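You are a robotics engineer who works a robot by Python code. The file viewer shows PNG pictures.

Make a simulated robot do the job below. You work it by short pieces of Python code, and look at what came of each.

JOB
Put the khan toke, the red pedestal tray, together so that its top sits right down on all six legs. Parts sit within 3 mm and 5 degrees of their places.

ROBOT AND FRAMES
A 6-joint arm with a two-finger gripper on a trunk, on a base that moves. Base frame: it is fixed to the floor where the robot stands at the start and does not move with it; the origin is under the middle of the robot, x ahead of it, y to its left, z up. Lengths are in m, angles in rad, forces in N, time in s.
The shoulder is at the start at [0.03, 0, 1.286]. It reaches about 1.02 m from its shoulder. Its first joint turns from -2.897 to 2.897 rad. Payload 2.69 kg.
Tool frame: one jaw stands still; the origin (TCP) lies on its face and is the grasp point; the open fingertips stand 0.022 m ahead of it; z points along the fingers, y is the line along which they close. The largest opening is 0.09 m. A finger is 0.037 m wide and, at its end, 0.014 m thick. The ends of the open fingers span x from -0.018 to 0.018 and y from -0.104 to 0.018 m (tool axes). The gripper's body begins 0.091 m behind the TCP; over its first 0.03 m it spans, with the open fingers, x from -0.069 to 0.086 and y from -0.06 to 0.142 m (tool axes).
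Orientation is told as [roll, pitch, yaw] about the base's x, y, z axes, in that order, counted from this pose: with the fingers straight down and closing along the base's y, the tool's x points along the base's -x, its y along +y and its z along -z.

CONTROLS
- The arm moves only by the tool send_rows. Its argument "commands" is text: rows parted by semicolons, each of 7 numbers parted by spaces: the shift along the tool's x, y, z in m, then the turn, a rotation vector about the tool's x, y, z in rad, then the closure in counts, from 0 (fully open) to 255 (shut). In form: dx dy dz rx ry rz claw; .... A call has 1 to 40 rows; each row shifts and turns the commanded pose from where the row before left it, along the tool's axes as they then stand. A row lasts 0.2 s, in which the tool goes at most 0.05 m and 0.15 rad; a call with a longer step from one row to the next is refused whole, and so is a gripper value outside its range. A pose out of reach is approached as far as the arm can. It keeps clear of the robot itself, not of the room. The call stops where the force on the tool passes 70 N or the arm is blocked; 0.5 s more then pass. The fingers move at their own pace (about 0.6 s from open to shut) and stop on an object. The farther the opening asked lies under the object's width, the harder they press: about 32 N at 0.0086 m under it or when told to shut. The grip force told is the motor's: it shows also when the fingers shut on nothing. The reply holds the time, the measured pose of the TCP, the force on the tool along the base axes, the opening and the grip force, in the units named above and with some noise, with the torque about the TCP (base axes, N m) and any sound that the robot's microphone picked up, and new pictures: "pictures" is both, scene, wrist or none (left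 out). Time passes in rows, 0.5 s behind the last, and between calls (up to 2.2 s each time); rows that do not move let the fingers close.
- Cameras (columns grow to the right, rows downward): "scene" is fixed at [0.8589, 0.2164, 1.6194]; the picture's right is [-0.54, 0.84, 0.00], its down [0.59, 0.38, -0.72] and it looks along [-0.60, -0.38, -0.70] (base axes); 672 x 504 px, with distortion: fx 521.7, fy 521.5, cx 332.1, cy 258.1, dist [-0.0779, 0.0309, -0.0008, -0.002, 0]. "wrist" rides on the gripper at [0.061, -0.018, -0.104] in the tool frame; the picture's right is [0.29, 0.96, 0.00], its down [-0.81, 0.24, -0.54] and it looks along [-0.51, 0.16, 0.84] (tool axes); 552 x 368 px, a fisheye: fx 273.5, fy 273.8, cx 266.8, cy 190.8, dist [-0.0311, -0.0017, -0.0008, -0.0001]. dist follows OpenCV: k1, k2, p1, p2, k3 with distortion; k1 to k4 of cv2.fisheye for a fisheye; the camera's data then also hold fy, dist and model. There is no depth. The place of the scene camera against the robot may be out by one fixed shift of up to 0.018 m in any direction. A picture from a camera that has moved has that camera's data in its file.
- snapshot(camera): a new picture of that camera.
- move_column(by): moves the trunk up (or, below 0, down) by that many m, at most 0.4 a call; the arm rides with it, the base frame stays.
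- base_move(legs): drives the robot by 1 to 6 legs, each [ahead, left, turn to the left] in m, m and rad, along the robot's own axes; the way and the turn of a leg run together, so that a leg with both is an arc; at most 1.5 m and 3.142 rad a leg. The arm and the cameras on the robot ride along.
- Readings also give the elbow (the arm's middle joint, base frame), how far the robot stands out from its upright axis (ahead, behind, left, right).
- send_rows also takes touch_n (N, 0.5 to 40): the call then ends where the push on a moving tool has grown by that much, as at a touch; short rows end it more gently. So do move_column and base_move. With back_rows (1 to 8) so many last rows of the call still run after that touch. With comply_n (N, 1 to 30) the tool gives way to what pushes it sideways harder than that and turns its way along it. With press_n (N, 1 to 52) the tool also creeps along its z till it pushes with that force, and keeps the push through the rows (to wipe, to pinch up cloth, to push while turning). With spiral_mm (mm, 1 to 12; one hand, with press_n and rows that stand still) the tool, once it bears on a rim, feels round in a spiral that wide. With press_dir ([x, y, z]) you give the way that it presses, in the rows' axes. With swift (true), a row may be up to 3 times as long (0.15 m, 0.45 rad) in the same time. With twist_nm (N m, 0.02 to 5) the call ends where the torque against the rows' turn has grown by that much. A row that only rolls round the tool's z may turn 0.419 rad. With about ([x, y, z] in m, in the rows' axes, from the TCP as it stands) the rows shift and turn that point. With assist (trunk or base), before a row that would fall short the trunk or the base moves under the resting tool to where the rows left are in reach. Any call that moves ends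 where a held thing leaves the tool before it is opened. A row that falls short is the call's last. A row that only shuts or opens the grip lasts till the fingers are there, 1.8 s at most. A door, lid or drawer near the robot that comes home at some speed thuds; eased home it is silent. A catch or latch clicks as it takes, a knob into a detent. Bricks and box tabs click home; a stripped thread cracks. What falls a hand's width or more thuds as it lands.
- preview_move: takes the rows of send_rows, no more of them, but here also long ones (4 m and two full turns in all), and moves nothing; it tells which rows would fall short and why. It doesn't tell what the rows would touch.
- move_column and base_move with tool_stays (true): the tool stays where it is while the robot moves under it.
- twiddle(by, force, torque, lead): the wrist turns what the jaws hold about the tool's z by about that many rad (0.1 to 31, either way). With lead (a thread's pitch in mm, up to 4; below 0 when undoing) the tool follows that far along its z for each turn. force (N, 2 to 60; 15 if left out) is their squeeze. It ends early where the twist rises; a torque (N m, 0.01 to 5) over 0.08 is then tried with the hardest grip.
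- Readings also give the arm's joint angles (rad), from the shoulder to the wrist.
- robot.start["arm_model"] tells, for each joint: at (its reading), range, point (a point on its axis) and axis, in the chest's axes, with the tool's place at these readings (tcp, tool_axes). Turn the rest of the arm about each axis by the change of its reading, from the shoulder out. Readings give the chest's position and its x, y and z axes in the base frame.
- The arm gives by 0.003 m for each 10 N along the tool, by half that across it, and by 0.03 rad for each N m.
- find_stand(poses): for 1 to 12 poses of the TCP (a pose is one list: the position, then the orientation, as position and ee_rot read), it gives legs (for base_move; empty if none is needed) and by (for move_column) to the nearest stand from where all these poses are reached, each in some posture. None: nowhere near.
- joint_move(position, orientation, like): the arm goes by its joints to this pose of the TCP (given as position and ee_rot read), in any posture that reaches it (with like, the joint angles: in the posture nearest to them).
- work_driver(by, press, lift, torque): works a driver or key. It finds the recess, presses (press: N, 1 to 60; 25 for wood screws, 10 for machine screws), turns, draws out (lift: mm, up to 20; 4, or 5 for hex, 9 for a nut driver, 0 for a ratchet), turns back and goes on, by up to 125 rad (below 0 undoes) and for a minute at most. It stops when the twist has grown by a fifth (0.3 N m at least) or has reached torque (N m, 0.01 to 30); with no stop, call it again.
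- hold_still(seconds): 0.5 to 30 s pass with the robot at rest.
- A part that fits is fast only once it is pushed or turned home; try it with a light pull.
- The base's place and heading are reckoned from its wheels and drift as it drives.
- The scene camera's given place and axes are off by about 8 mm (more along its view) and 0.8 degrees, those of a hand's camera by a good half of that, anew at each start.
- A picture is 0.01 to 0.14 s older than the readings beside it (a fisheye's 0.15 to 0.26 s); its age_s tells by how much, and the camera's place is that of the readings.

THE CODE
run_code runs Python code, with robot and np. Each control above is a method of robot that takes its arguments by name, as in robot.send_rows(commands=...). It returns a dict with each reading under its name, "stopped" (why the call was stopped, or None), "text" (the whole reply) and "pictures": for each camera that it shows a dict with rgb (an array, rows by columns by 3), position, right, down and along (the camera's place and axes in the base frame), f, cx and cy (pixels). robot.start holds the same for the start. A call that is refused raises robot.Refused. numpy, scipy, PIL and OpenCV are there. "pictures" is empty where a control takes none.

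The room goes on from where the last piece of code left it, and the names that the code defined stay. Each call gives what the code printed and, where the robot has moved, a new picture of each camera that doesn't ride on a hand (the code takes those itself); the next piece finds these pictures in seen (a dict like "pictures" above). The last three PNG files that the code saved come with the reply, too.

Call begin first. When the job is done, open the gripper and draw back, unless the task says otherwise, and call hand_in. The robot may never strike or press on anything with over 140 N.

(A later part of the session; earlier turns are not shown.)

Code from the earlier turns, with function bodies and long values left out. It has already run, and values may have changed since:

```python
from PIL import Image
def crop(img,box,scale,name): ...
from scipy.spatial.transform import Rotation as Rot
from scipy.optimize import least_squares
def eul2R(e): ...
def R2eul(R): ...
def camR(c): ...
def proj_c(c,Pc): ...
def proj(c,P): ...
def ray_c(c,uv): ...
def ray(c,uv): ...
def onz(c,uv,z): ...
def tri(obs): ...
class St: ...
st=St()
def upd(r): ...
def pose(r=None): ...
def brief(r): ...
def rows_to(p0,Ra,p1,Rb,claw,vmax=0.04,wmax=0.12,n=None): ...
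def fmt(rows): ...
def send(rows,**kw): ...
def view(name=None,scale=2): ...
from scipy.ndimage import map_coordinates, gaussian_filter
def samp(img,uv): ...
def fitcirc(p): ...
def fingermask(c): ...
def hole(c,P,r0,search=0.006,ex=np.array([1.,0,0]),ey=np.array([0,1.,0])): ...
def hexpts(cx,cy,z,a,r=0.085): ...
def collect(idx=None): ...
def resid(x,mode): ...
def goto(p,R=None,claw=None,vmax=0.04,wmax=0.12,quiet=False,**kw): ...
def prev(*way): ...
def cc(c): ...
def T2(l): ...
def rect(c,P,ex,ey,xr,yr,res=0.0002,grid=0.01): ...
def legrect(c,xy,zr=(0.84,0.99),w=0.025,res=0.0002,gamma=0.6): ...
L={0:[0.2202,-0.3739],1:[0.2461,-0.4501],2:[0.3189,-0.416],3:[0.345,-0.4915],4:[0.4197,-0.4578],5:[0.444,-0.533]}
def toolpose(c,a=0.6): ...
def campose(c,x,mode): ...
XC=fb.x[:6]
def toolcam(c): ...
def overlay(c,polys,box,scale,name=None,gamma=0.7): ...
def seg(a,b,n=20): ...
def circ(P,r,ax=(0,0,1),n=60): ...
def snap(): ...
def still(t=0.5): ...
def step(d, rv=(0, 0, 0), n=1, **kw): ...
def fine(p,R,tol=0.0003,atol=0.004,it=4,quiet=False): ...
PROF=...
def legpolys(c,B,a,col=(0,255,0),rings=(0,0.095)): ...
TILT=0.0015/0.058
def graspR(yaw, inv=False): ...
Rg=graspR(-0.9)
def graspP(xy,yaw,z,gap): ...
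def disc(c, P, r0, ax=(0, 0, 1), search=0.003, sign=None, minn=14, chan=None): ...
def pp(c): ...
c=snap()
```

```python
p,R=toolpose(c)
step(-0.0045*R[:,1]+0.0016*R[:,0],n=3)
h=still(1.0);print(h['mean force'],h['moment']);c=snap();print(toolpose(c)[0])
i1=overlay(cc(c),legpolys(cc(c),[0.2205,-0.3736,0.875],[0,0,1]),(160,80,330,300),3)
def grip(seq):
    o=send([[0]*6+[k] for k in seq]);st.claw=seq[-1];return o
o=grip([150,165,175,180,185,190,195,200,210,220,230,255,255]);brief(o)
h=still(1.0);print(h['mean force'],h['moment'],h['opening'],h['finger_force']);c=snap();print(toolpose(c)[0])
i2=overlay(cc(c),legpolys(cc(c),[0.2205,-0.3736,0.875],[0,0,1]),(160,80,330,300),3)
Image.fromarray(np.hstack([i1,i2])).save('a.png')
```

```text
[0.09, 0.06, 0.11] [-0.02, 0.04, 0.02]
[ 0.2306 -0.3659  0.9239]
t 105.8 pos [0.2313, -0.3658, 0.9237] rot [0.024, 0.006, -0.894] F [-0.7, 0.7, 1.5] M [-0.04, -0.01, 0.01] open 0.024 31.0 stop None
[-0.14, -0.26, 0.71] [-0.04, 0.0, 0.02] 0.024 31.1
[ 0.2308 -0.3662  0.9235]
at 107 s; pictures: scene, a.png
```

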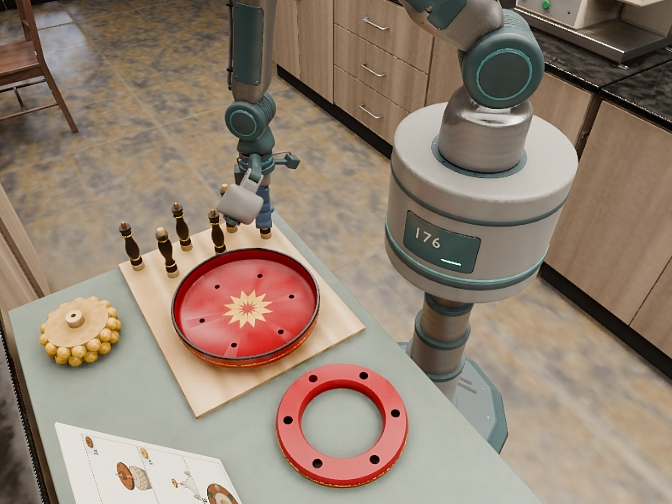

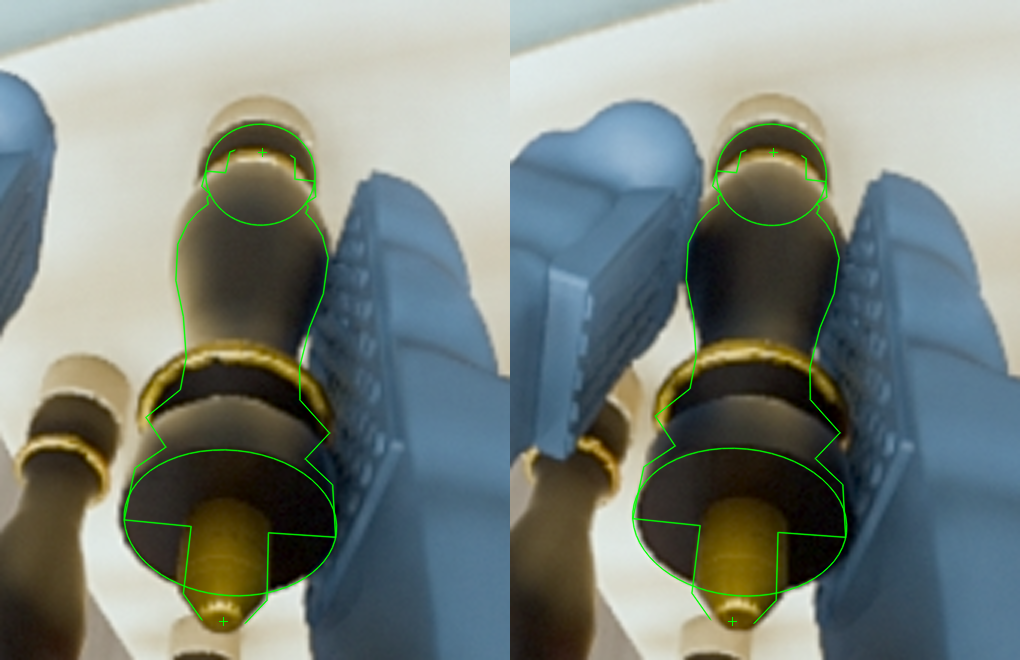

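```python
CG=c
o=step([0,0,0.02],n=8,touch_n=8);brief(o)
h=still(1.0);print(h['mean force'],h['moment'],h['opening'],h['finger_force']);c1=snap()
o=step([0,0,0.13],n=8);brief(o)
h=still(1.0);print(h['mean force'],h['moment'],h['opening'],h['finger_force']);c2=snap()
p,R=toolpose(CG);Bt=R.T@(np.array([0.2205,-0.3736,0.875])-p);At=R.T@np.array([0,0,1.]);print(Bt,At)
i1=overlay(toolcam(c1),legpolys(toolcam(c1),Bt,At),(160,40,330,300),3)
i2=overlay(toolcam(c2),[],(160,40,330,300),3)
Image.fromarray(np.hstack([i1,i2])).save('a.png')
```

```text
t 108.8 pos [0.23, -0.3661, 0.9439] rot [0.024, 0.006, -0.894] F [-0.4, -0.2, 0.3] M [-0.01, 0.03, 0.0] open 0.024 30.4 stop None
[-0.08, 0.19, -0.26] [0.02, -0.03, -0.01] 0.024 29.9
t 111.8 pos [0.2288, -0.3662, 1.0752] rot [0.025, 0.007, -0.896] F [-0.6, -0.6, -0.3] M [0.02, 0.0, 0.01] open 0.024 30.0 stop None
[-0.1, -0.37, -0.4] [0.0, 0.0, -0.05] 0.024 30.1
[ 0.0003 -0.0138  0.0482] [ 0.0062  0.0242 -0.9997]
at 113 s; pictures: scene, a.png
```

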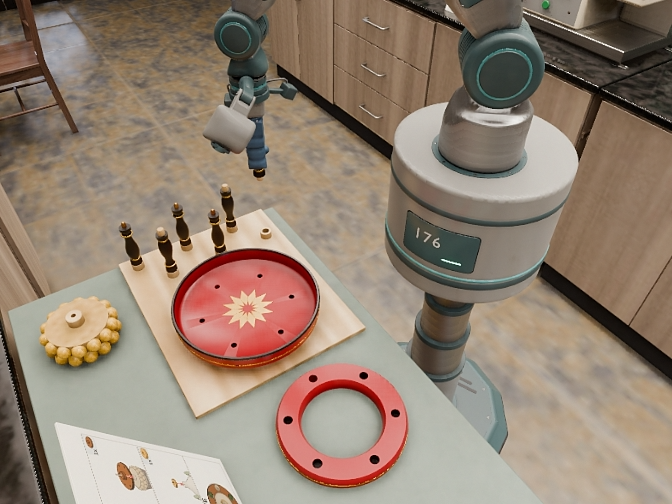

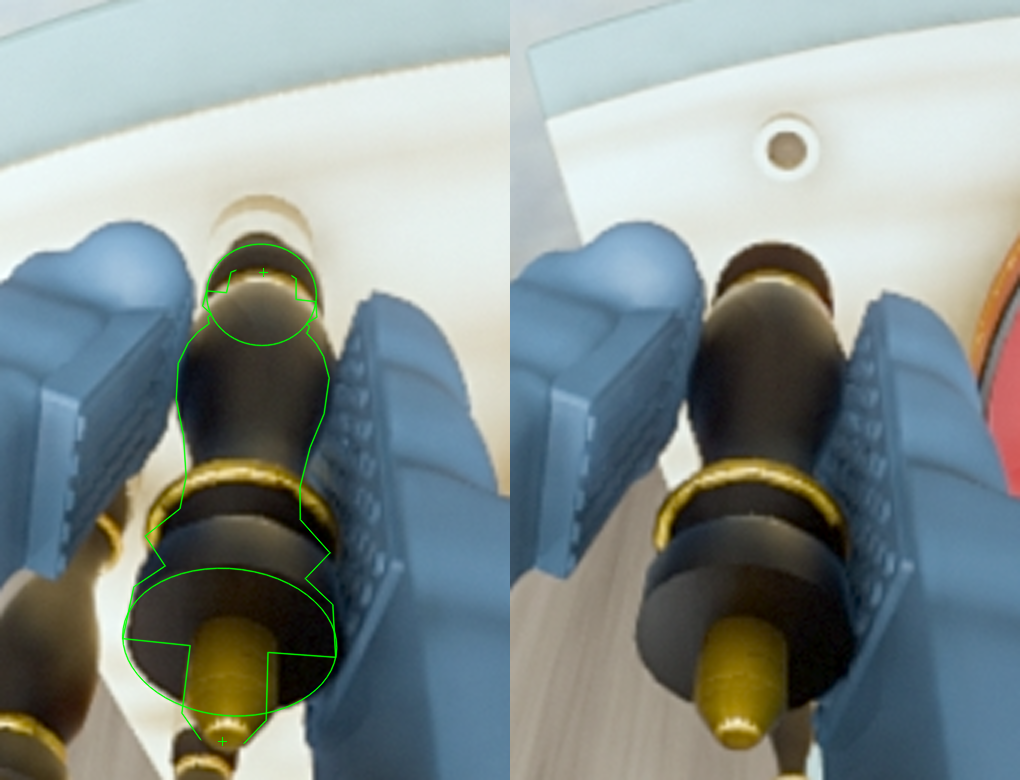

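```python
def arcfit(c,P,r0,ax,half=80,rfix=None,toward=1,sgn=1,rng=0.003):
    img=c['rgb'].astype(float).sum(2)/3
    ax=np.array(ax,float);ax/=np.linalg.norm(ax);P=np.array(P,float)
    u=c['position']-P;u-=ax*(u@ax);u/=np.linalg.norm(u);u*=toward;v=np.cross(ax,u)
    d=np.zeros(2)
    for it in range(3):
        pts=[]
        for t in np.radians(np.linspace(-half,half,41)):
            e=np.array([np.cos(t),np.sin(t)]);rs=np.linspace(r0-rng,r0+rng,61)
            q=d+rs[:,None]*e;val=sgn*samp(img,proj(c,P+q[:,:1]*u+q[:,1:]*v))
            g=np.gradient(gaussian_filter(val,3));k=np.argmax(g[5:-5])+5
            if g[k]<0.8: continue
            w=np.maximum(g[k-5:k+6]-0.5*g[k],0);pts.append(d+(rs[k-5:k+6]@w/w.sum())*e)
        pts=np.array(pts)
        f=least_squares(lambda x:np.linalg.norm(pts-x[:2],axis=1)-(rfix or x[2]),np.r_[d,r0],loss='soft_l1',f_scale=0.0001,x_scale=0.001)
        d=f.x[:2]
    return P+d[0]*u+d[1]*v,(rfix or f.x[2]),np.std(f.fun),len(pts)
tc=toolcam(c2)
print(arcfit(tc,Bt,0.011,At,half=85))
print(arcfit(tc,Bt,0.011,At,half=85,rfix=0.0112))
for r_ in (0.0108,0.011,0.0112,0.0114): print(r_,disc(tc,Bt+0.095*At,r_,-At,search=0.002))
o=goto([0.40,-0.20,1.075],graspR(-0.5),quiet=True)
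o=goto([0.52,0.01,1.05],graspR(0.0))
still();c=snap()
RING=np.array([0.5024,0.0068,0.8724,0.1319]);RH=0.086
def holesfit(c,prior,r0,search=0.006,minel=0.6,resmax=0.0002,verbose=True,fixyaw=False):
    H=hexpts(*prior,r=RH);got=[]
    for k,P in enumerate(H):
        v=P-c['position']
        if -v[2]/np.linalg.norm(v)<minel: continue
        h=hole(c,P,r0,search)
        if h and h['res']<resmax and abs(h['r']-r0)<0.0007: got.append((k,h['P']))
    if not got: return None,[]
    ks=[g[0] for g in got];Ps=np.array([g[1] for g in got])
    if len(got)>=2 and not fixyaw:
        f=least_squares(lambda x:(hexpts(x[0],x[1],prior[2],x[2],RH)[ks]-Ps)[:,:2].ravel(),[prior[0],prior[1],prior[3]],x_scale=0.001)
        out=np.array([f.x[0],f.x[1],prior[2],f.x[2]])
    else:
        d=(Ps-H[ks]).mean(0);out=np.array(prior)+np.r_[d[:2],0,0]
    if verbose: print('holes',ks,out,'res mm',np.round((hexpts(*out,r=RH)[ks]-Ps)[:,:2].ravel()*1000,2))
    return out,got
holesfit(cc(c),RING,0.0072)
overlay(cc(c),[(circ(P,0.0072),(0,255,0)) for P in hexpts(*RING,r=RH)],(0,0,552,368),2,'a.png')
tc=toolcam(c)
print(arcfit(tc,Bt,0.011,At,half=85))
print(arcfit(tc,Bt,0.011,At,half=85,rfix=0.0112))
for r_ in (0.0108,0.011,0.0112,0.0114): print(r_,disc(tc,Bt+0.095*At,r_,-At,search=0.002))
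```

```text
(array([ 0.0003, -0.0134,  0.0482]), np.float64(0.011626332101247696), np.float64(9.923063965846641e-05), 41)
(array([ 0.0008, -0.0134,  0.0482]), 0.0112, np.float64(0.0001652844533455271), 41)
0.0108 (array([ 0.0013, -0.0114, -0.0468]), np.float64(6.832552170159661))
0.011 (array([ 0.0013, -0.0112, -0.0468]), np.float64(7.919616234692775))
0.0112 (array([ 0.0013, -0.011 , -0.0468]), np.float64(8.62980875058789))
0.0114 (array([ 0.0013, -0.0109, -0.0468]), np.float64(8.882771633810693))
t 117.3 pos [0.5212, 0.0141, 1.0514] rot [0.023, 0.003, -0.003] F [-0.9, -0.7, -0.5] M [0.03, 0.03, 0.02] open 0.024 29.9 stop None
holes [1, 2, 4] [0.5021 0.007  0.8724 0.132 ] res mm [ 0.33  0.43 -0.18  0.16 -0.15 -0.59]
(array([ 0.0008, -0.0135,  0.0482]), np.float64(0.011245263218564679), np.float64(0.00020630594337840865), 41)
(array([ 0.0008, -0.0135,  0.0482]), 0.0112, np.float64(0.00021023373694992916), 41)
0.0108 (array([ 0.0012, -0.0114, -0.0468]), np.float64(9.93167426269133))
0.011 (array([ 0.0013, -0.0113, -0.0468]), np.float64(10.828387492262129))
0.0112 (array([ 0.0014, -0.0111, -0.0468]), np.float64(11.309540946969316))
0.0114 (array([ 0.0015, -0.011 , -0.0468]), np.float64(11.254236918856542))
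at 118 s; pictures: scene, a.png
```

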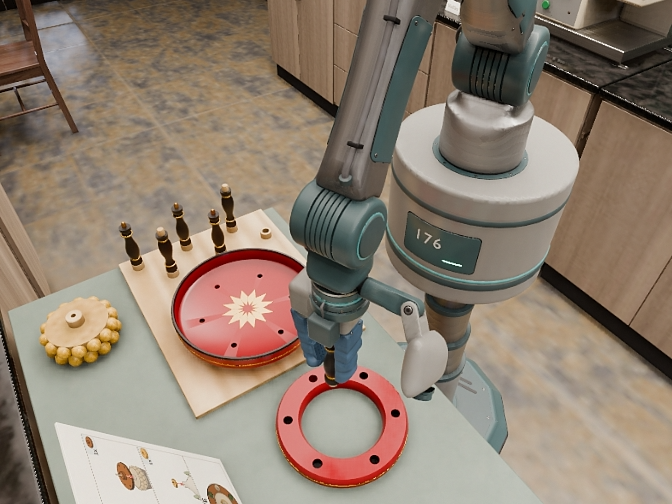

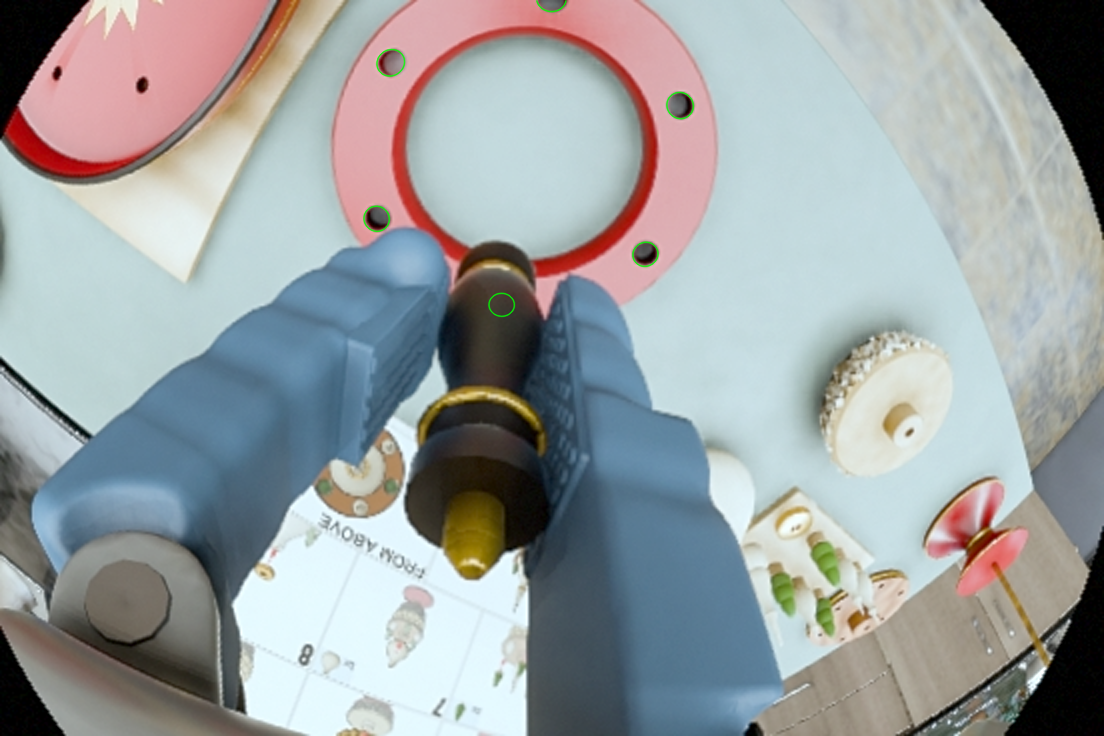

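```python
def leginhand(c,B0,A0):
    tc=toolcam(c)
    B,r_,sd,n=arcfit(tc,B0,0.0113,A0,half=80,rfix=0.0114)
    T,sc=disc(tc,B0+0.095*A0,0.0113,-A0,search=0.003)
    A=(T-B)/np.linalg.norm(T-B)
    print('leg in hand B',B*1000,'axis',A,'sd',round(sd*1000,2),n,round(sc,1))
    return B,A
def alignR(yaw,A,R=None):
    R=eul2R([0,0,yaw]) if R is None else R
    a=R@A;ax=np.cross(a,[0,0,1.]);s_=np.linalg.norm(ax)
    return Rot.from_rotvec(ax/max(s_,1e-9)*np.arctan2(s_,a[2])).as_matrix()@R
def hover(k,yaw,B,A,h=0.004,tol=0.00025,it=6,first=True):
    global RING
    Rd=alignR(yaw,A);E=B-0.0135*A
    tgt=hexpts(*RING,r=RH)[k]
    if first:
        p,_=pose();pd=tgt+[0,0,h]-Rd@E
        goto([pd[0],pd[1],max(p[2],1.05)],Rd,quiet=True)
        goto(pd+[0,0,0.02],Rd,vmax=0.02,quiet=True)
        goto(pd,Rd,vmax=0.005,touch_n=3,quiet=True)
    for i in range(it):
        still();c=snap();p,R=toolpose(c)
        rg,got=holesfit(cc(c),RING,0.0072,minel=0.55)
        if rg is None: print('no holes');return c,None
        tgt=hexpts(*rg,r=RH)[k];e=tgt+[0,0,h]-(p+R@E);a=R@A
        print('  err mm',e*1000,'lean',a[:2]*1000)
        if np.linalg.norm(e[:2])<tol and np.abs(a[:2]).max()<0.008 or i==it-1: break
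        rv=np.cross(a,[0,0,1.]) if np.abs(a[:2]).max()>=0.008 else np.zeros(3)
        d=e-np.cross(rv,R@E)
        if abs(e[2])<0.0015: d[2]=0
        step(d*(1.0 if np.linalg.norm(d)>0.001 else 0.8),rv*0.7)
    return c,rg
B,A=leginhand(c,Bt,At)
B,A=leginhand(c2,Bt,At)
c,rg=hover(0,0.13,B,A)
overlay(cc(c),[(circ(P,0.0072),(0,255,0)) for P in hexpts(*rg,r=RH)],(0,0,552,368),2,'a.png')
```

```text
leg in hand B [  0.6088 -13.4181  48.1695] axis [ 0.0086  0.0251 -0.9996] sd 0.35 41 11.4
leg in hand B [  0.5897 -13.3747  48.1704] axis [ 0.0078  0.0247 -0.9997] sd 0.1 41 8.8
holes [1, 5] [0.5031 0.0071 0.8724 0.1332] res mm [-0.04  0.32  0.04 -0.32]
  err mm [ 0.4523  0.4846 -0.376 ] lean [ 3.7581 -4.7019]
holes [1, 5] [0.503  0.0071 0.8724 0.1342] res mm [-0.03  0.25  0.03 -0.25]
  err mm [-0.3067 -0.0483 -0.669 ] lean [ 2.9847 -5.1809]
holes [1, 5] [0.5032 0.0072 0.8724 0.1339] res mm [-0.01  0.06  0.01 -0.06]
  err mm [ 0.1234 -0.512  -0.7049] lean [ 3.047  -5.1482]
holes [1, 5] [0.5025 0.007  0.8724 0.1334] res mm [-0.01  0.04  0.01 -0.04]
  err mm [-0.0867 -0.0393 -0.3805] lean [ 2.9267 -5.6426]
at 125 s; pictures: scene, a.png
```

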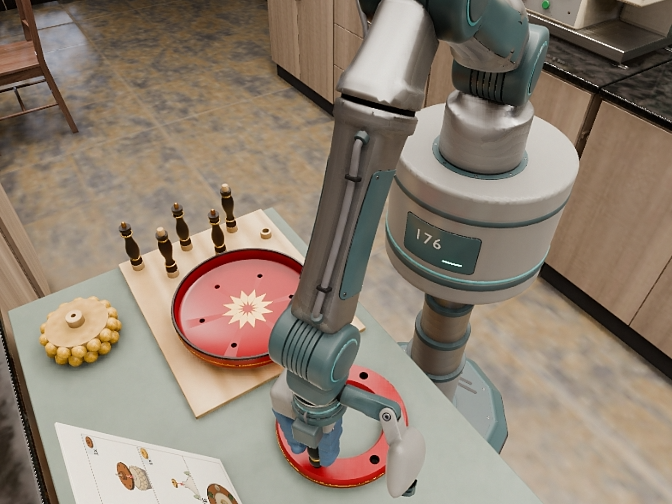

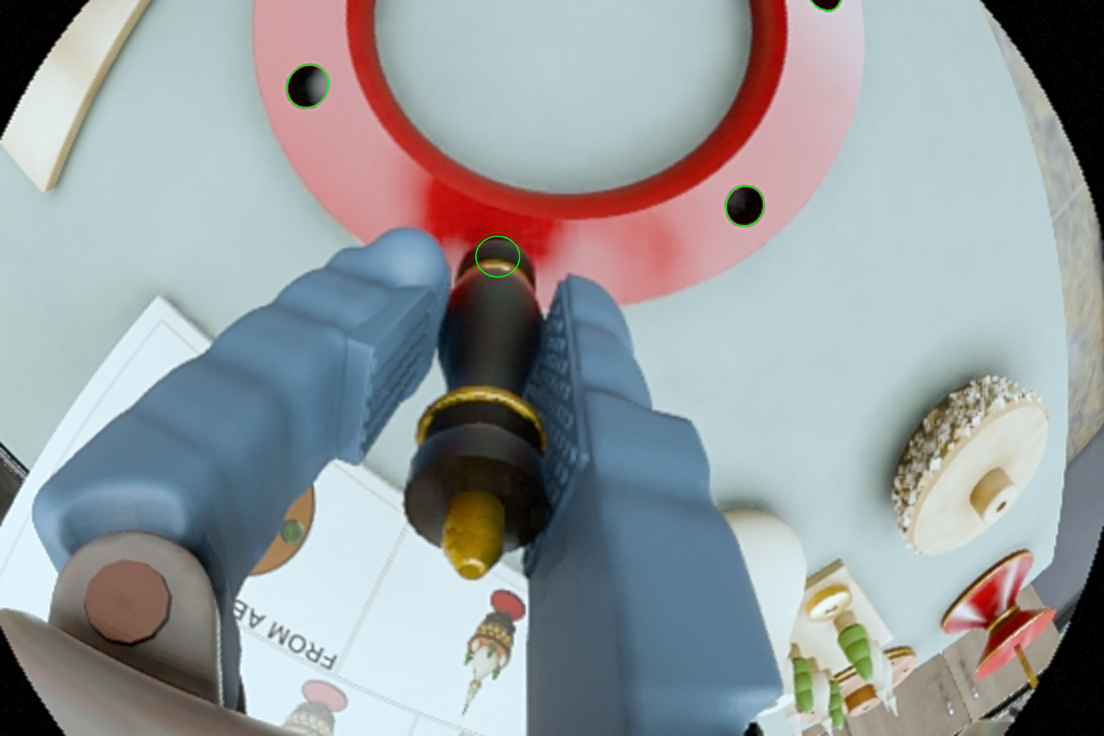

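```python
def state(B,label=''):
    h=still(0.8);c=snap();p,R=toolpose(c)
    print(label,'shoulder',(p+R@B)*1000,'F',h['mean force'],'M',h['moment'],'open',h['opening'])
    return c,np.array(h['mean force']),p+R@B
state(B,'start')
for i in range(8):
    o=step([0,0,-0.003],n=3,touch_n=4)
    if o['stopped']: print(o['stopped'])
    c,F,S=state(B,i)
    if o['stopped'] or F[2]>2.5 or S[2]<0.871: break
overlay(cc(c),[(circ(P,0.0072),(0,255,0)) for P in hexpts(*rg,r=RH)],(0,0,552,368),2,'a.png')
print(o['text'])
```

```text
start shoulder [587.8589  18.409  890.3202] F [0.28, -0.01, -0.41] M [0.0, -0.01, -0.05] open 0.024
0 shoulder [587.4815  18.6131 887.9158] F [0.15, 0.05, -0.17] M [0.01, 0.03, 0.0] open 0.024
1 shoulder [587.4823  18.4429 885.1544] F [-0.1, 0.12, -0.18] M [0.0, -0.02, 0.0] open 0.024
2 shoulder [587.3612  17.9142 881.3558] F [0.02, 0.04, -0.01] M [0.0, -0.01, 0.01] open 0.024
3 shoulder [588.1948  17.6792 878.9367] F [-0.09, 0.71, 0.02] M [0.04, 0.03, 0.03] open 0.024
4 shoulder [588.1598  19.3722 875.4996] F [-0.53, -0.14, -0.5] M [0.01, 0.02, 0.02] open 0.024
5 shoulder [587.5909  19.1468 873.2558] F [-0.55, 0.0, 1.68] M [-0.02, 0.02, -0.01] open 0.024
stopped in row 3: the force on the tool changed by as much as was asked; the commanded pose now lies on the row's line, as far along as the tool got
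6 shoulder [587.3456  19.3361 873.2374] F [-0.07, -0.35, 1.15] M [-0.03, -0.03, -0.04] open 0.024
t: 137.6
position: [0.5866, 0.0296, 0.9222]
ee_rot: [0.03, 0.009, 0.132]
wrist_force: [0.0, -0.5, 1.5]
moment: [0.02, 0.01, -0.01]
opening: 0.024
finger_force: 30.4
joint angles: [-0.042, 0.974, 0.0, 1.714, 0.065, 0.466, -0.147]
elbow: [0.3865, 0.0157, 1.4799]
joints allow a turn about the tool's z of: [3.142, -2.793]
trunk travel left (down, up): [-0.355, 0.185]
robot x, y, heading: [0.0008, 0.0019, -0.004]
stands out: [0.659, 0.27, 0.27, 0.27]
chest position: [0.0047, 0.0003, 1.2857]
chest axes: [[1.0, 0.0001, -0.0035], [-0.0001, 1.0, -0.0002], [0.0035, 0.0002, 1.0]]
stopped in row 3: the force on the tool changed by as much as was asked; the commanded pose now lies on the row's line, as far along as the tool got
at 138 s; pictures: scene, a.png
```

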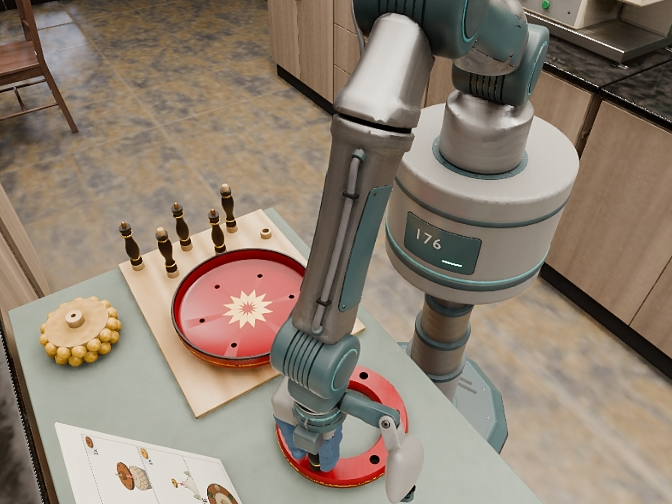

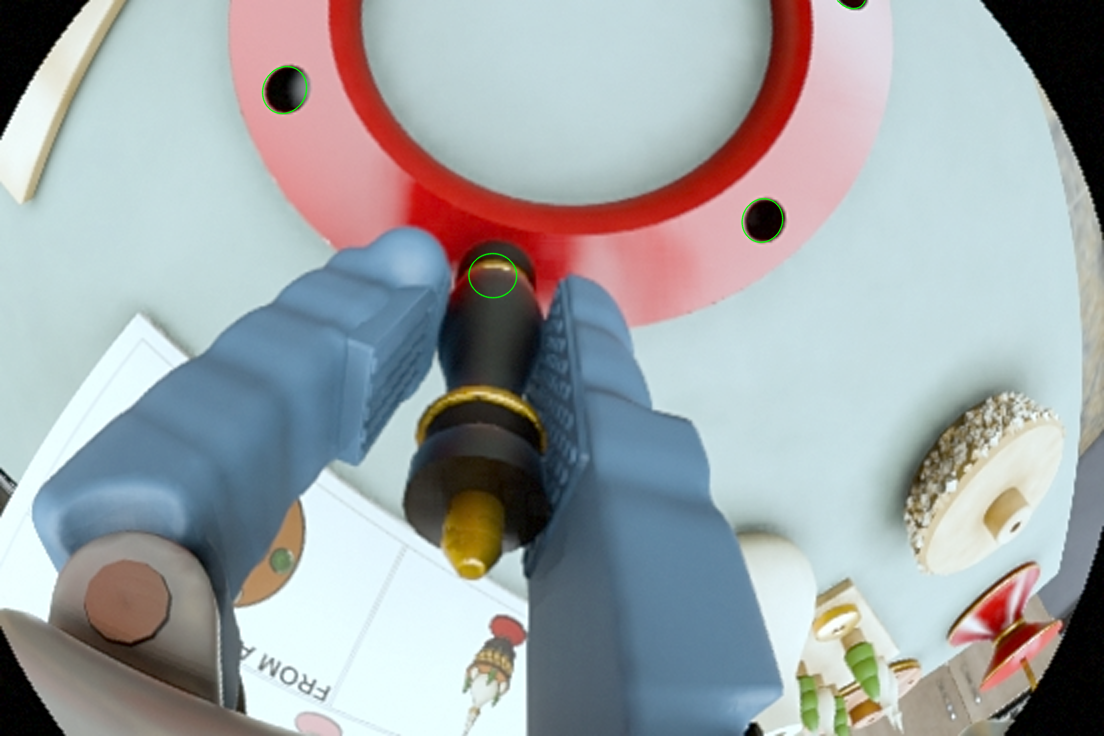

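```python
for i in range(3):
    o=step([0,0,-0.0015],n=2); 
    if 'sound' in o['text'] or 'click' in o['text']: print(o['text'])
    c,F,S=state(B,i)
    if F[2]>11: break
print(leginhand(c,B,A))
o=step([0,0,F[2]*0.0003*0.85],n=2);c,F,S=state(B,'unload')
```

```text
0 shoulder [587.4066  19.347  873.1702] F [-1.14, 1.16, 5.59] M [-0.05, -0.02, -0.01] open 0.024
1 shoulder [587.2931  17.7953 873.0152] F [-0.17, 2.46, 8.08] M [-0.03, -0.05, -0.02] open 0.024
2 shoulder [588.1999  18.4771 872.3972] F [-1.92, -0.15, 12.88] M [-0.25, 0.02, -0.03] open 0.024
leg in hand B [  0.6675 -13.5469  48.1668] axis [ 0.008   0.0244 -0.9997] sd 0.18 41 10.4
(array([ 0.0007, -0.0135,  0.0482]), array([ 0.008 ,  0.0244, -0.9997]))
unload shoulder [587.0514  17.8878 872.7959] F [0.99, 0.15, 5.61] M [-0.09, -0.09, 0.02] open 0.024
at 144 s; pictures: scene
```

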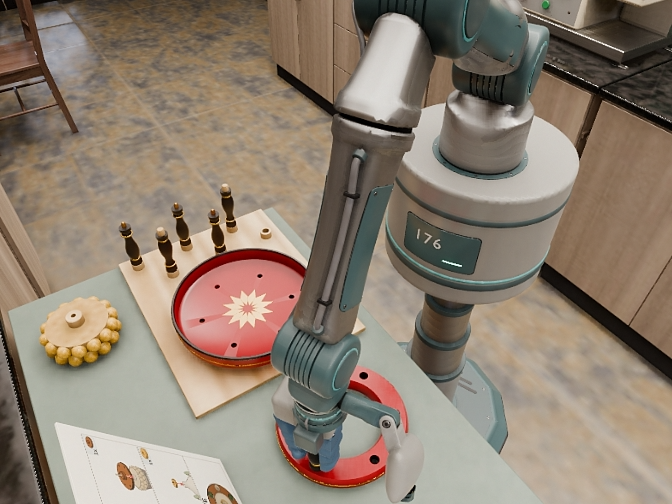

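```python
o=step([0,0,0.0012],n=2);c,F,S=state(B,'unload')
def release(up=0.13,claw=130):
    o=grip([200,185,175,165,150,claw,claw,claw]);brief(o)
    p,R=pose()
    y=R[:,1].copy();y[2]=0
    o=step(0.005*y,n=3,touch_n=5);brief(o)
    still();c=snap()
    o=step([0,0,0.085],n=10,touch_n=4);brief(o)
    if not o['stopped'] and up>0.085: o=step([0,0,up-0.085],n=3)
    return c
c=release()
still();c2=snap()
rg,_=holesfit(cc(c2),RING,0.0072);P=hexpts(*rg,r=RH)[0]
i1=overlay(cc(c),legpolys(cc(c),P,[0,0,1]),(160,80,330,320),3)
i2=overlay(cc(c2),legpolys(cc(c2),P,[0,0,1]),(160,0,330,240),3)
Image.fromarray(np.hstack([i1,i2])).save('a.png')
```

```text
unload shoulder [587.09    17.9341 873.8873] F [0.14, -0.21, 1.57] M [0.01, -0.01, -0.01] open 0.024
t 147.6 pos [0.5869, 0.0313, 0.9202] rot [0.028, 0.017, 0.129] F [0.1, 0.7, 0.4] M [0.03, 0.0, -0.04] open 0.0445 0.1 stop None
t 148.6 pos [0.587, 0.0354, 0.9215] rot [0.028, 0.017, 0.129] F [-0.4, -0.2, -0.1] M [-0.01, 0.0, -0.02] open 0.0445 0.0 stop None
t 152.9 pos [0.5857, 0.0333, 1.0067] rot [0.028, 0.015, 0.129] F [0.3, -0.3, 0.1] M [0.03, 0.03, -0.01] open 0.0445 0.0 stop None
holes [1, 5] [0.5025 0.0073 0.8724 0.1312] res mm [-0.02  0.15  0.02 -0.15]
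at 155 s; pictures: scene, a.png
```

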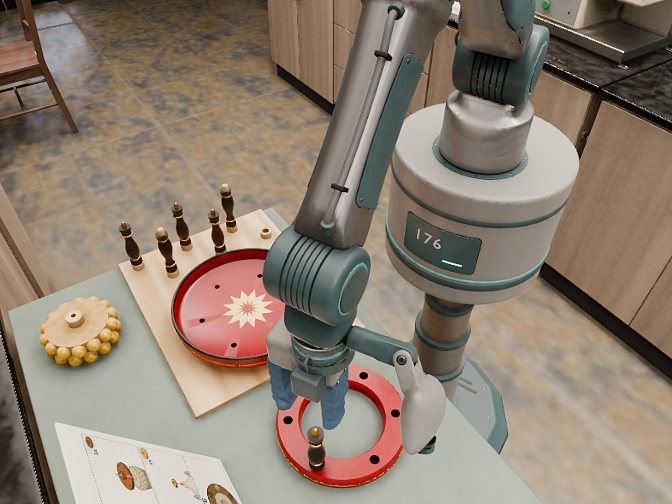

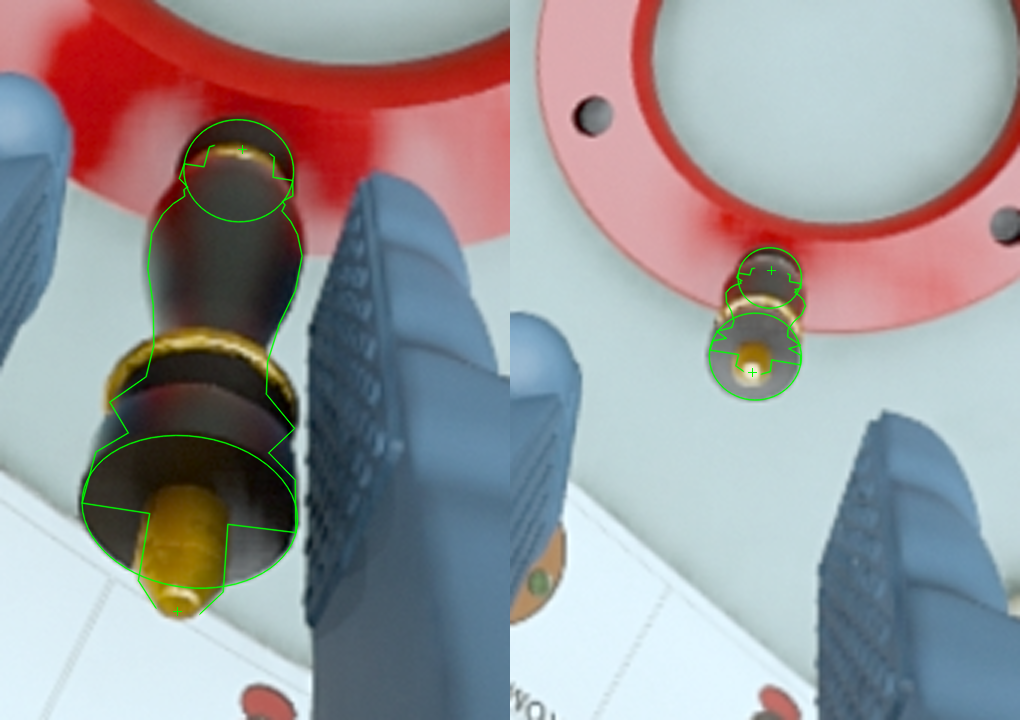

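```python
RING=rg
def travel(xy,R,z=1.085,via=None,claw=None):
    p,R_=pose()
    if p[2]<z-0.01: goto([p[0],p[1],z],R_,quiet=True,vmax=0.02)
    if via is not None: goto([via[0],via[1],z],Rot.from_matrix(R_).as_matrix(),quiet=True)
    return goto([xy[0],xy[1],z],R,claw=claw,quiet=True)
def approach_leg(i,yaw):
    Rg=graspR(yaw)
    travel(graspP(L[i],yaw,1.08,0.005)[:2],Rg,claw=130)
    goto(graspP(L[i],yaw,1.02,0.005),Rg,quiet=True,vmax=0.02)
    still();c=snap()
    Q,sc=disc(cc(c),list(L[i])+[0.970],0.0112,search=0.004);print('leg top',Q,sc,'prior',L[i])
    i1=overlay(cc(c),legpolys(cc(c),[Q[0],Q[1],0.875],[0,0,1]),(160,40,330,300),3)
    L[i]=list(Q[:2])
    o=goto(graspP(L[i],yaw,0.925,0.005),Rg,vmax=0.01,touch_n=4)
    still();c=snap()
    Q,sc=disc(cc(c),list(L[i])+[0.970],0.0113,search=0.003);Qb=arcfit(cc(c),list(L[i])+[0.875],0.0113,[0,0,1],rfix=0.0114,rng=0.002)
    print('leg top',Q,sc,'bottom',Qb)
    i2=overlay(cc(c),legpolys(cc(c),[Q[0],Q[1],0.875],[0,0,1]),(160,40,330,300),3)
    Image.fromarray(np.hstack([i1,i2])).save('a.png')
    return c,(Q+Qb[0])[:2]/2
c,xy=approach_leg(2,-1.97)
```

```text
leg top [ 0.3199 -0.416   0.97  ] 12.103520080116823 prior [0.3189, -0.416]
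t 166.0 pos [0.3356, -0.4214, 0.9259] rot [0.024, 0.001, -1.969] F [0.2, 0.3, -0.1] M [-0.02, -0.02, -0.02] open 0.0445 0.0 stop None
leg top [ 0.3197 -0.4165  0.97  ] 8.759250007046445 bottom (array([ 0.3197, -0.416 ,  0.875 ]), 0.0114, np.float64(0.0004004467755125272), 41)
at 167 s; pictures: scene, a.png
```

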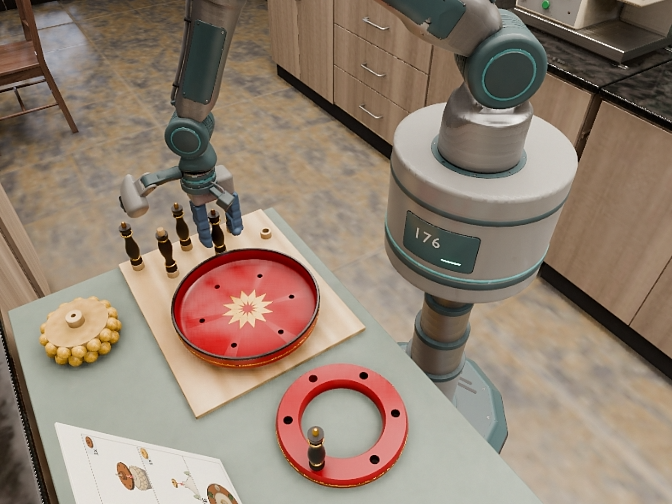

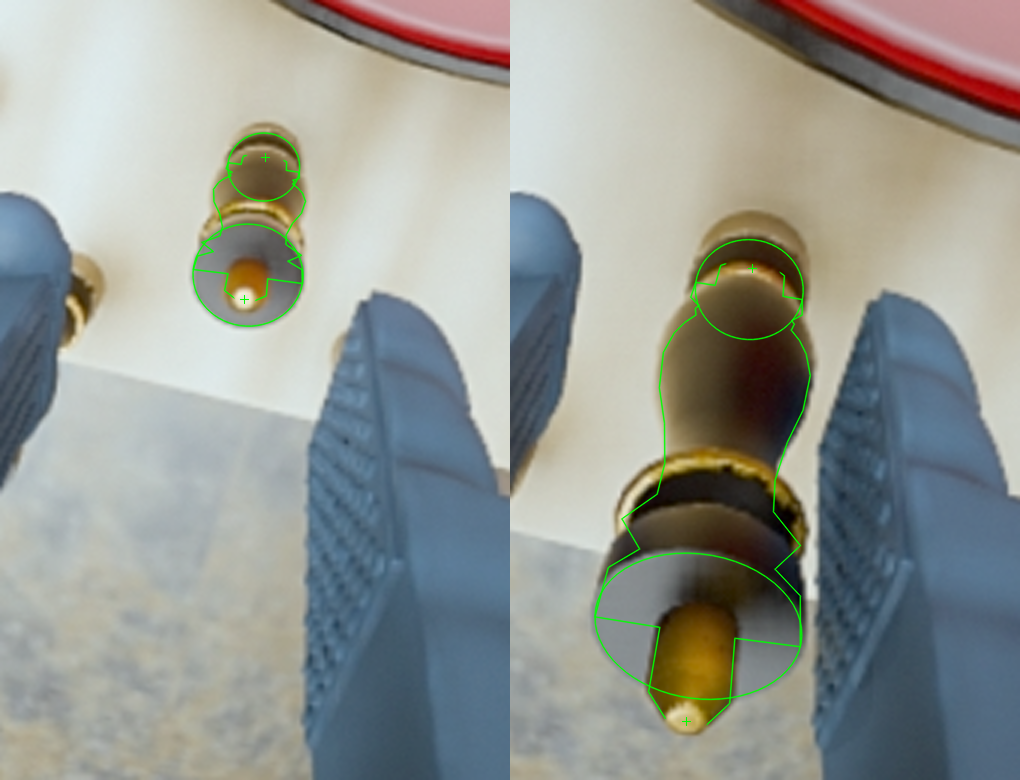

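```python
def take(c,xy,yaw,zs=0.875):
    p,R=toolpose(c)
    d=graspP(xy,yaw,p[2],0.0005)-p
    o=step(d,n=3);h=still();print('pre',h['mean force'])
    o=grip([150,165,175,180,185,190,195,200,210,220,230,255,255]);brief(o)
    h=still(1.0);print('gripped',h['mean force'],h['moment'],h['opening'],h['finger_force']);cg=snap()
    p,R=toolpose(cg);B0=R.T@(np.array([xy[0],xy[1],zs])-p);A0=R.T@np.array([0,0,1.])
    o=step([0,0,0.02],n=8,touch_n=8);brief(o)
    assert not o['stopped']
    o=step([0,0,0.14],n=8);brief(o)
    still();c2=snap()
    return c2,B0,A0
c2,B0,A0=take(c,xy,-1.97);print(B0,A0)
B,A=leginhand(c2,B0,A0)
i1=overlay(toolcam(c2),legpolys(toolcam(c2),B,A),(160,80,330,320),3)
Image.fromarray(i1).save('b.png')
c,rg=hover(4,-1.96,B,A)
overlay(cc(c),[(circ(P,0.0072),(0,255,0)) for P in hexpts(*rg,r=RH)],(0,0,552,368),2,'a.png')
```

```text
pre [0.06, -0.06, -0.19]
t 171.9 pos [0.3322, -0.4216, 0.9256] rot [0.017, 0.002, -1.97] F [-2.0, -0.2, 0.6] M [0.01, 0.1, -0.02] open 0.0239 29.9 stop None
gripped [-2.26, 0.34, 0.26] [0.04, 0.12, 0.02] 0.0239 30.2
t 174.9 pos [0.3323, -0.422, 0.9462] rot [0.022, 0.001, -1.971] F [0.1, 0.1, -0.2] M [-0.02, 0.0, -0.01] open 0.0239 29.8 stop None
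t 177.0 pos [0.3318, -0.4223, 1.086] rot [0.022, 0.003, -1.971] F [-0.5, 0.2, -0.3] M [-0.02, 0.0, 0.0] open 0.0239 30.0 stop None
[ 0.001  -0.0145  0.0504] [ 0.0029  0.0179 -0.9998]
leg in hand B [  0.5624 -13.4956  50.3718] axis [-0.0024  0.0249 -0.9997] sd 0.14 41 7.2
holes [3, 5] [0.5028 0.0074 0.8724 0.1329] res mm [-0.11  0.04  0.11 -0.04]
  err mm [ 1.6491 -0.6525  0.7024] lean [1.3002 1.6132]
holes [3, 5] [0.5028 0.0078 0.8724 0.1337] res mm [ 0.04 -0.02 -0.04  0.02]
  err mm [ 0.2627  0.7237 -0.2203] lean [1.2494 0.6759]
holes [3, 5] [0.5022 0.0075 0.8724 0.1331] res mm [-0.4   0.16  0.4  -0.16]
  err mm [ 0.4066 -0.3965  1.0538] lean [1.6935 1.6646]
holes [3, 5] [0.5022 0.0082 0.8724 0.1333] res mm [ 0.05 -0.02 -0.05  0.02]
  err mm [ 0.2279  0.4575 -0.6309] lean [0.7096 0.9767]
holes [3, 5] [0.5023 0.0082 0.8724 0.1331] res mm [ 0.03 -0.01 -0.03  0.01]
  err mm [-0.2036  0.0324 -0.33  ] lean [0.751  0.9523]
at 188 s; pictures: scene, b.png, a.png
```

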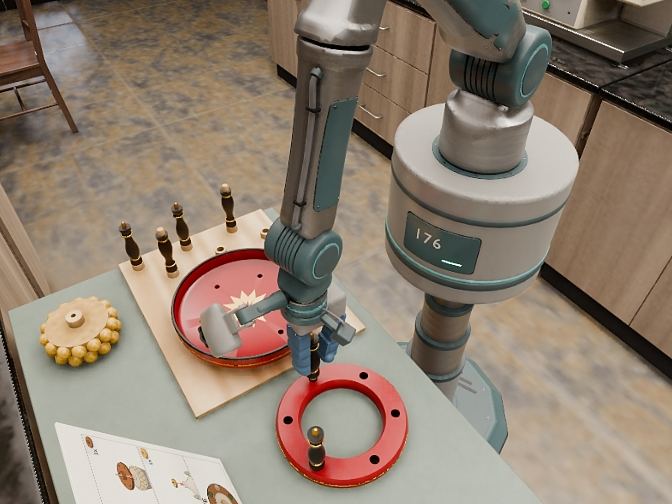

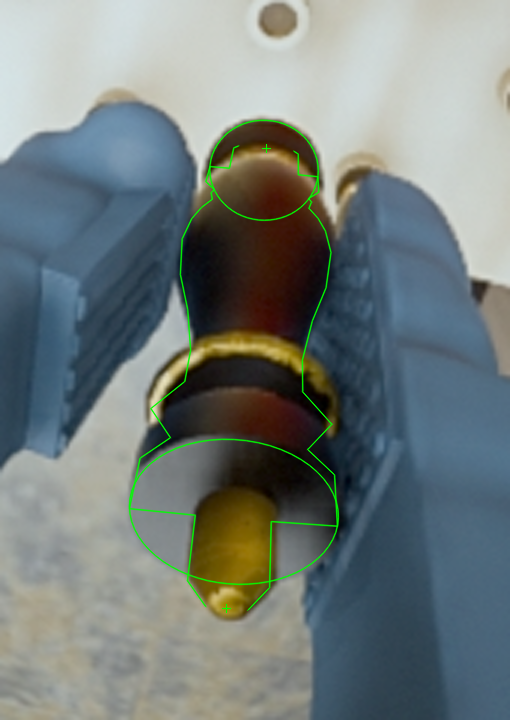

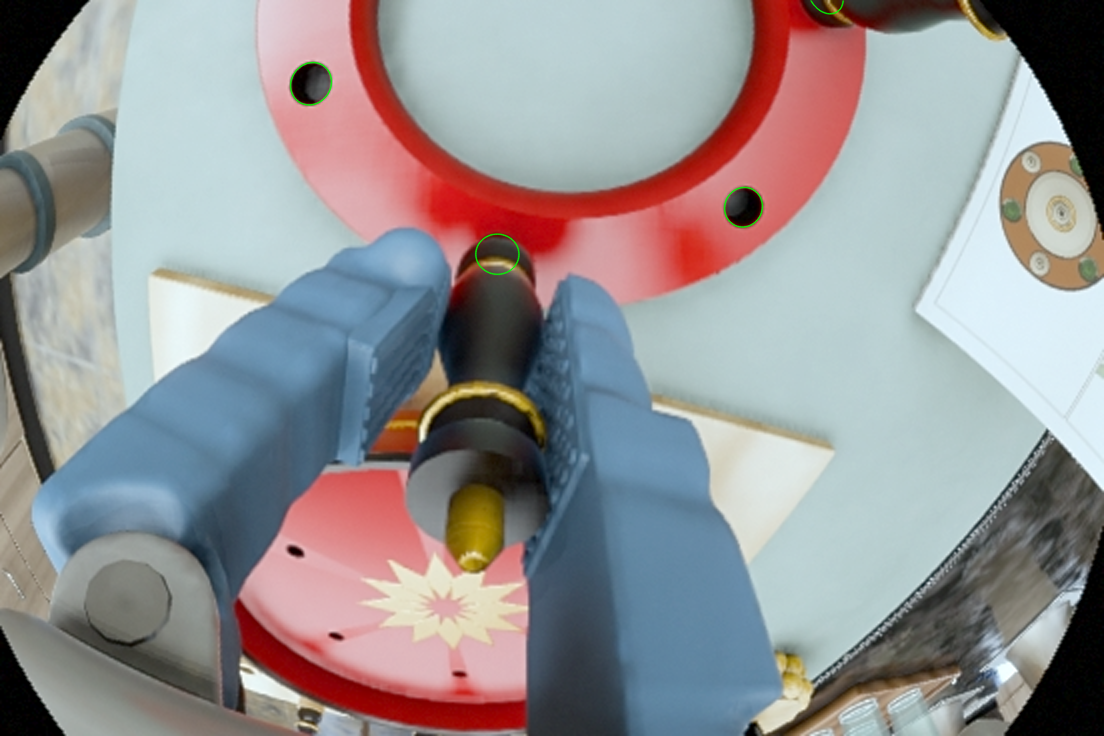

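```python
def insert(B,zs=0.8724,press=10):
    c,F,S=state(B,'start')
    for i in range(9):
        o=step([0,0,-0.003],n=3,touch_n=4)
        if o['stopped']: print(o['stopped'][:40])
        c,F,S=state(B,i)
        if o['stopped'] or F[2]>2.5 or S[2]<zs-0.0015: break
    if S[2]>zs+0.0025: print('NOT HOME');return False,c
    for i in range(4):
        o=step([0,0,-0.0015],n=2);c,F,S=state(B,'press')
        if F[2]>press: break
    for i in range(3):
        o=step([0,0,max(F[2]-1,1)*0.0003],n=2);c,F,S=state(B,'unload')
        if F[2]<2.5: break
    return True,c
ok,c=insert(B)
overlay(cc(c),[(circ(P,0.0072),(0,255,0)) for P in hexpts(*rg,r=RH)],(0,0,552,368),2,'a.png')
```

```text
start shoulder [469.7428 -71.3919 890.2298] F [0.14, -0.07, -0.4] M [0.04, -0.02, 0.06] open 0.0239
0 shoulder [470.0106 -72.6426 886.8093] F [0.22, 0.11, -0.28] M [-0.03, -0.02, 0.01] open 0.0239
1 shoulder [470.9583 -71.3867 884.3534] F [-0.12, -0.28, 0.01] M [-0.02, 0.03, 0.0] open 0.0239
2 shoulder [470.0504 -72.3752 880.6936] F [0.55, 0.16, -0.4] M [0.0, 0.01, 0.0] open 0.0239
3 shoulder [470.4056 -71.9668 878.2434] F [0.2, 0.22, -0.3] M [0.01, 0.04, -0.03] open 0.0239
4 shoulder [470.493  -72.6949 875.4156] F [0.22, 0.23, -0.37] M [0.07, -0.02, 0.02] open 0.0239
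stopped in row 3: the force on the tool 
5 shoulder [471.2884 -72.5636 872.3651] F [-0.44, 0.39, 0.38] M [0.09, 0.02, 0.01] open 0.0239
press shoulder [471.2684 -72.5863 872.342 ] F [-0.17, 0.36, 3.76] M [0.09, 0.04, -0.01] open 0.0239
press shoulder [471.2541 -72.62   872.2719] F [-0.52, 0.24, 8.78] M [0.15, 0.12, 0.01] open 0.0239
press shoulder [471.3102 -72.59   872.2724] F [-0.57, 0.07, 11.44] M [0.14, 0.15, 0.05] open 0.0239
unload shoulder [471.2484 -72.6254 872.3434] F [-0.22, 0.18, 3.5] M [0.05, 0.02, 0.01] open 0.0239
unload shoulder [471.6396 -72.9584 872.5822] F [-0.44, 1.5, 0.76] M [0.1, 0.02, -0.02] open 0.0239
at 207 s; pictures: scene, a.png
```

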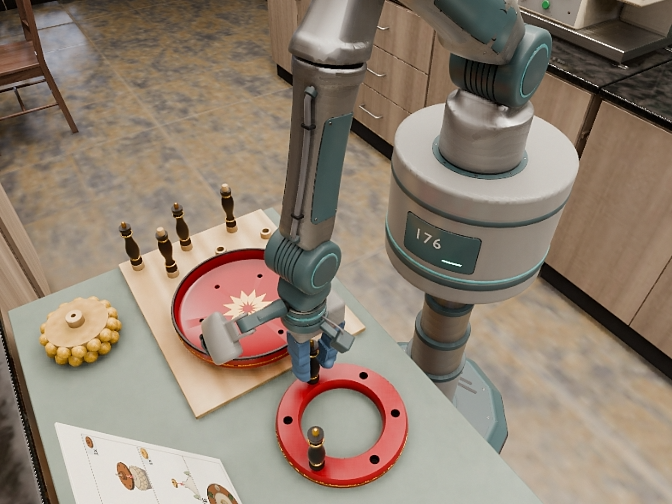

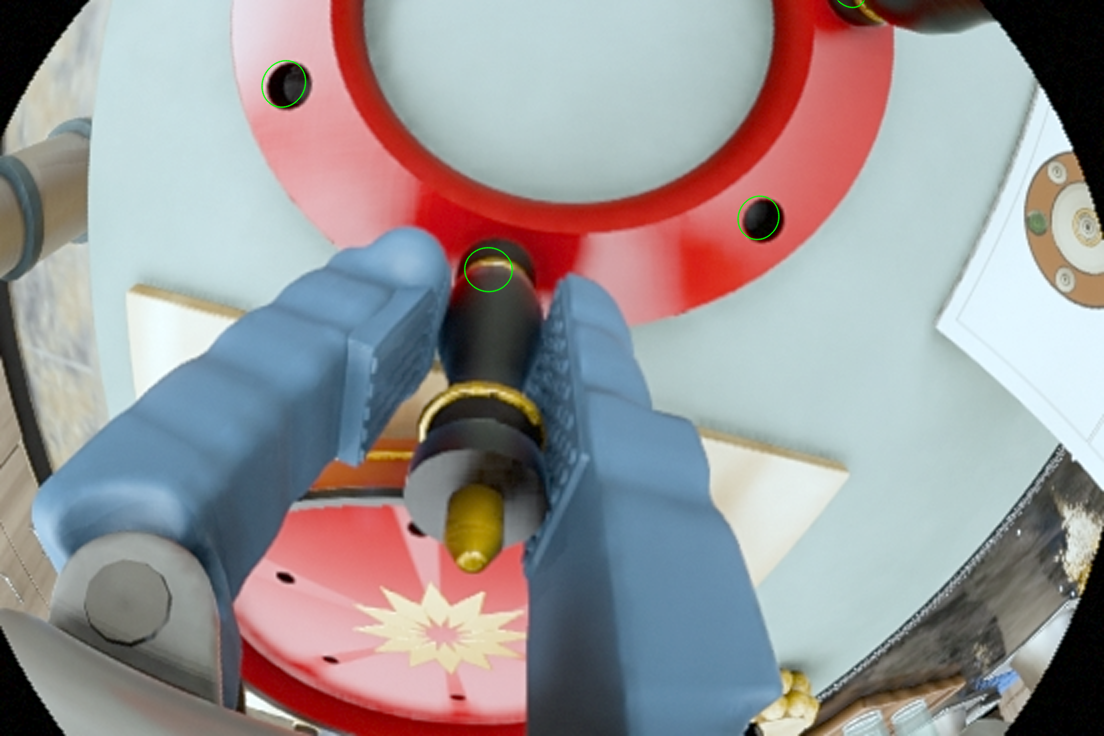

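```python
c=release()
still();c2=snap()
rg,_=holesfit(cc(c2),RING,0.0072);RING=rg;P=hexpts(*rg,r=RH)[4]
i1=overlay(cc(c),legpolys(cc(c),P,[0,0,1]),(160,80,330,320),3)
i2=overlay(cc(c2),legpolys(cc(c2),P,[0,0,1]),(160,0,330,240),3)
Image.fromarray(np.hstack([i1,i2])).save('b.png')
c,xy=approach_leg(3,-0.4)
```

```text
t 209.1 pos [0.4819, -0.0775, 0.923] rot [0.028, -0.005, -1.953] F [-0.2, 0.5, 0.0] M [-0.01, 0.0, 0.02] open 0.0437 0.1 stop None
t 210.2 pos [0.4861, -0.0791, 0.9233] rot [0.023, -0.005, -1.953] F [0.2, -0.2, -0.5] M [0.02, 0.0, 0.0] open 0.0437 0.0 stop None
t 214.6 pos [0.4859, -0.0793, 1.0079] rot [0.025, -0.004, -1.954] F [-0.9, 0.0, -0.1] M [0.01, 0.0, -0.02] open 0.0437 0.0 stop None
holes [3, 5] [0.5024 0.0081 0.8724 0.1342] res mm [-0.2   0.08  0.2  -0.08]
leg top [ 0.3454 -0.493   0.97  ] 12.63532950306391 prior [0.345, -0.4915]
t 226.1 pos [0.3532, -0.4765, 0.9272] rot [0.023, 0.0, -0.399] F [0.6, -0.3, -0.9] M [-0.02, -0.01, 0.0] open 0.0437 0.1 stop None
leg top [ 0.3439 -0.4936  0.97  ] 13.817776484279833 bottom (array([ 0.3441, -0.4939,  0.875 ]), 0.0114, np.float64(0.00015207592966659476), 41)
at 227 s; pictures: scene, b.png, a.png
```

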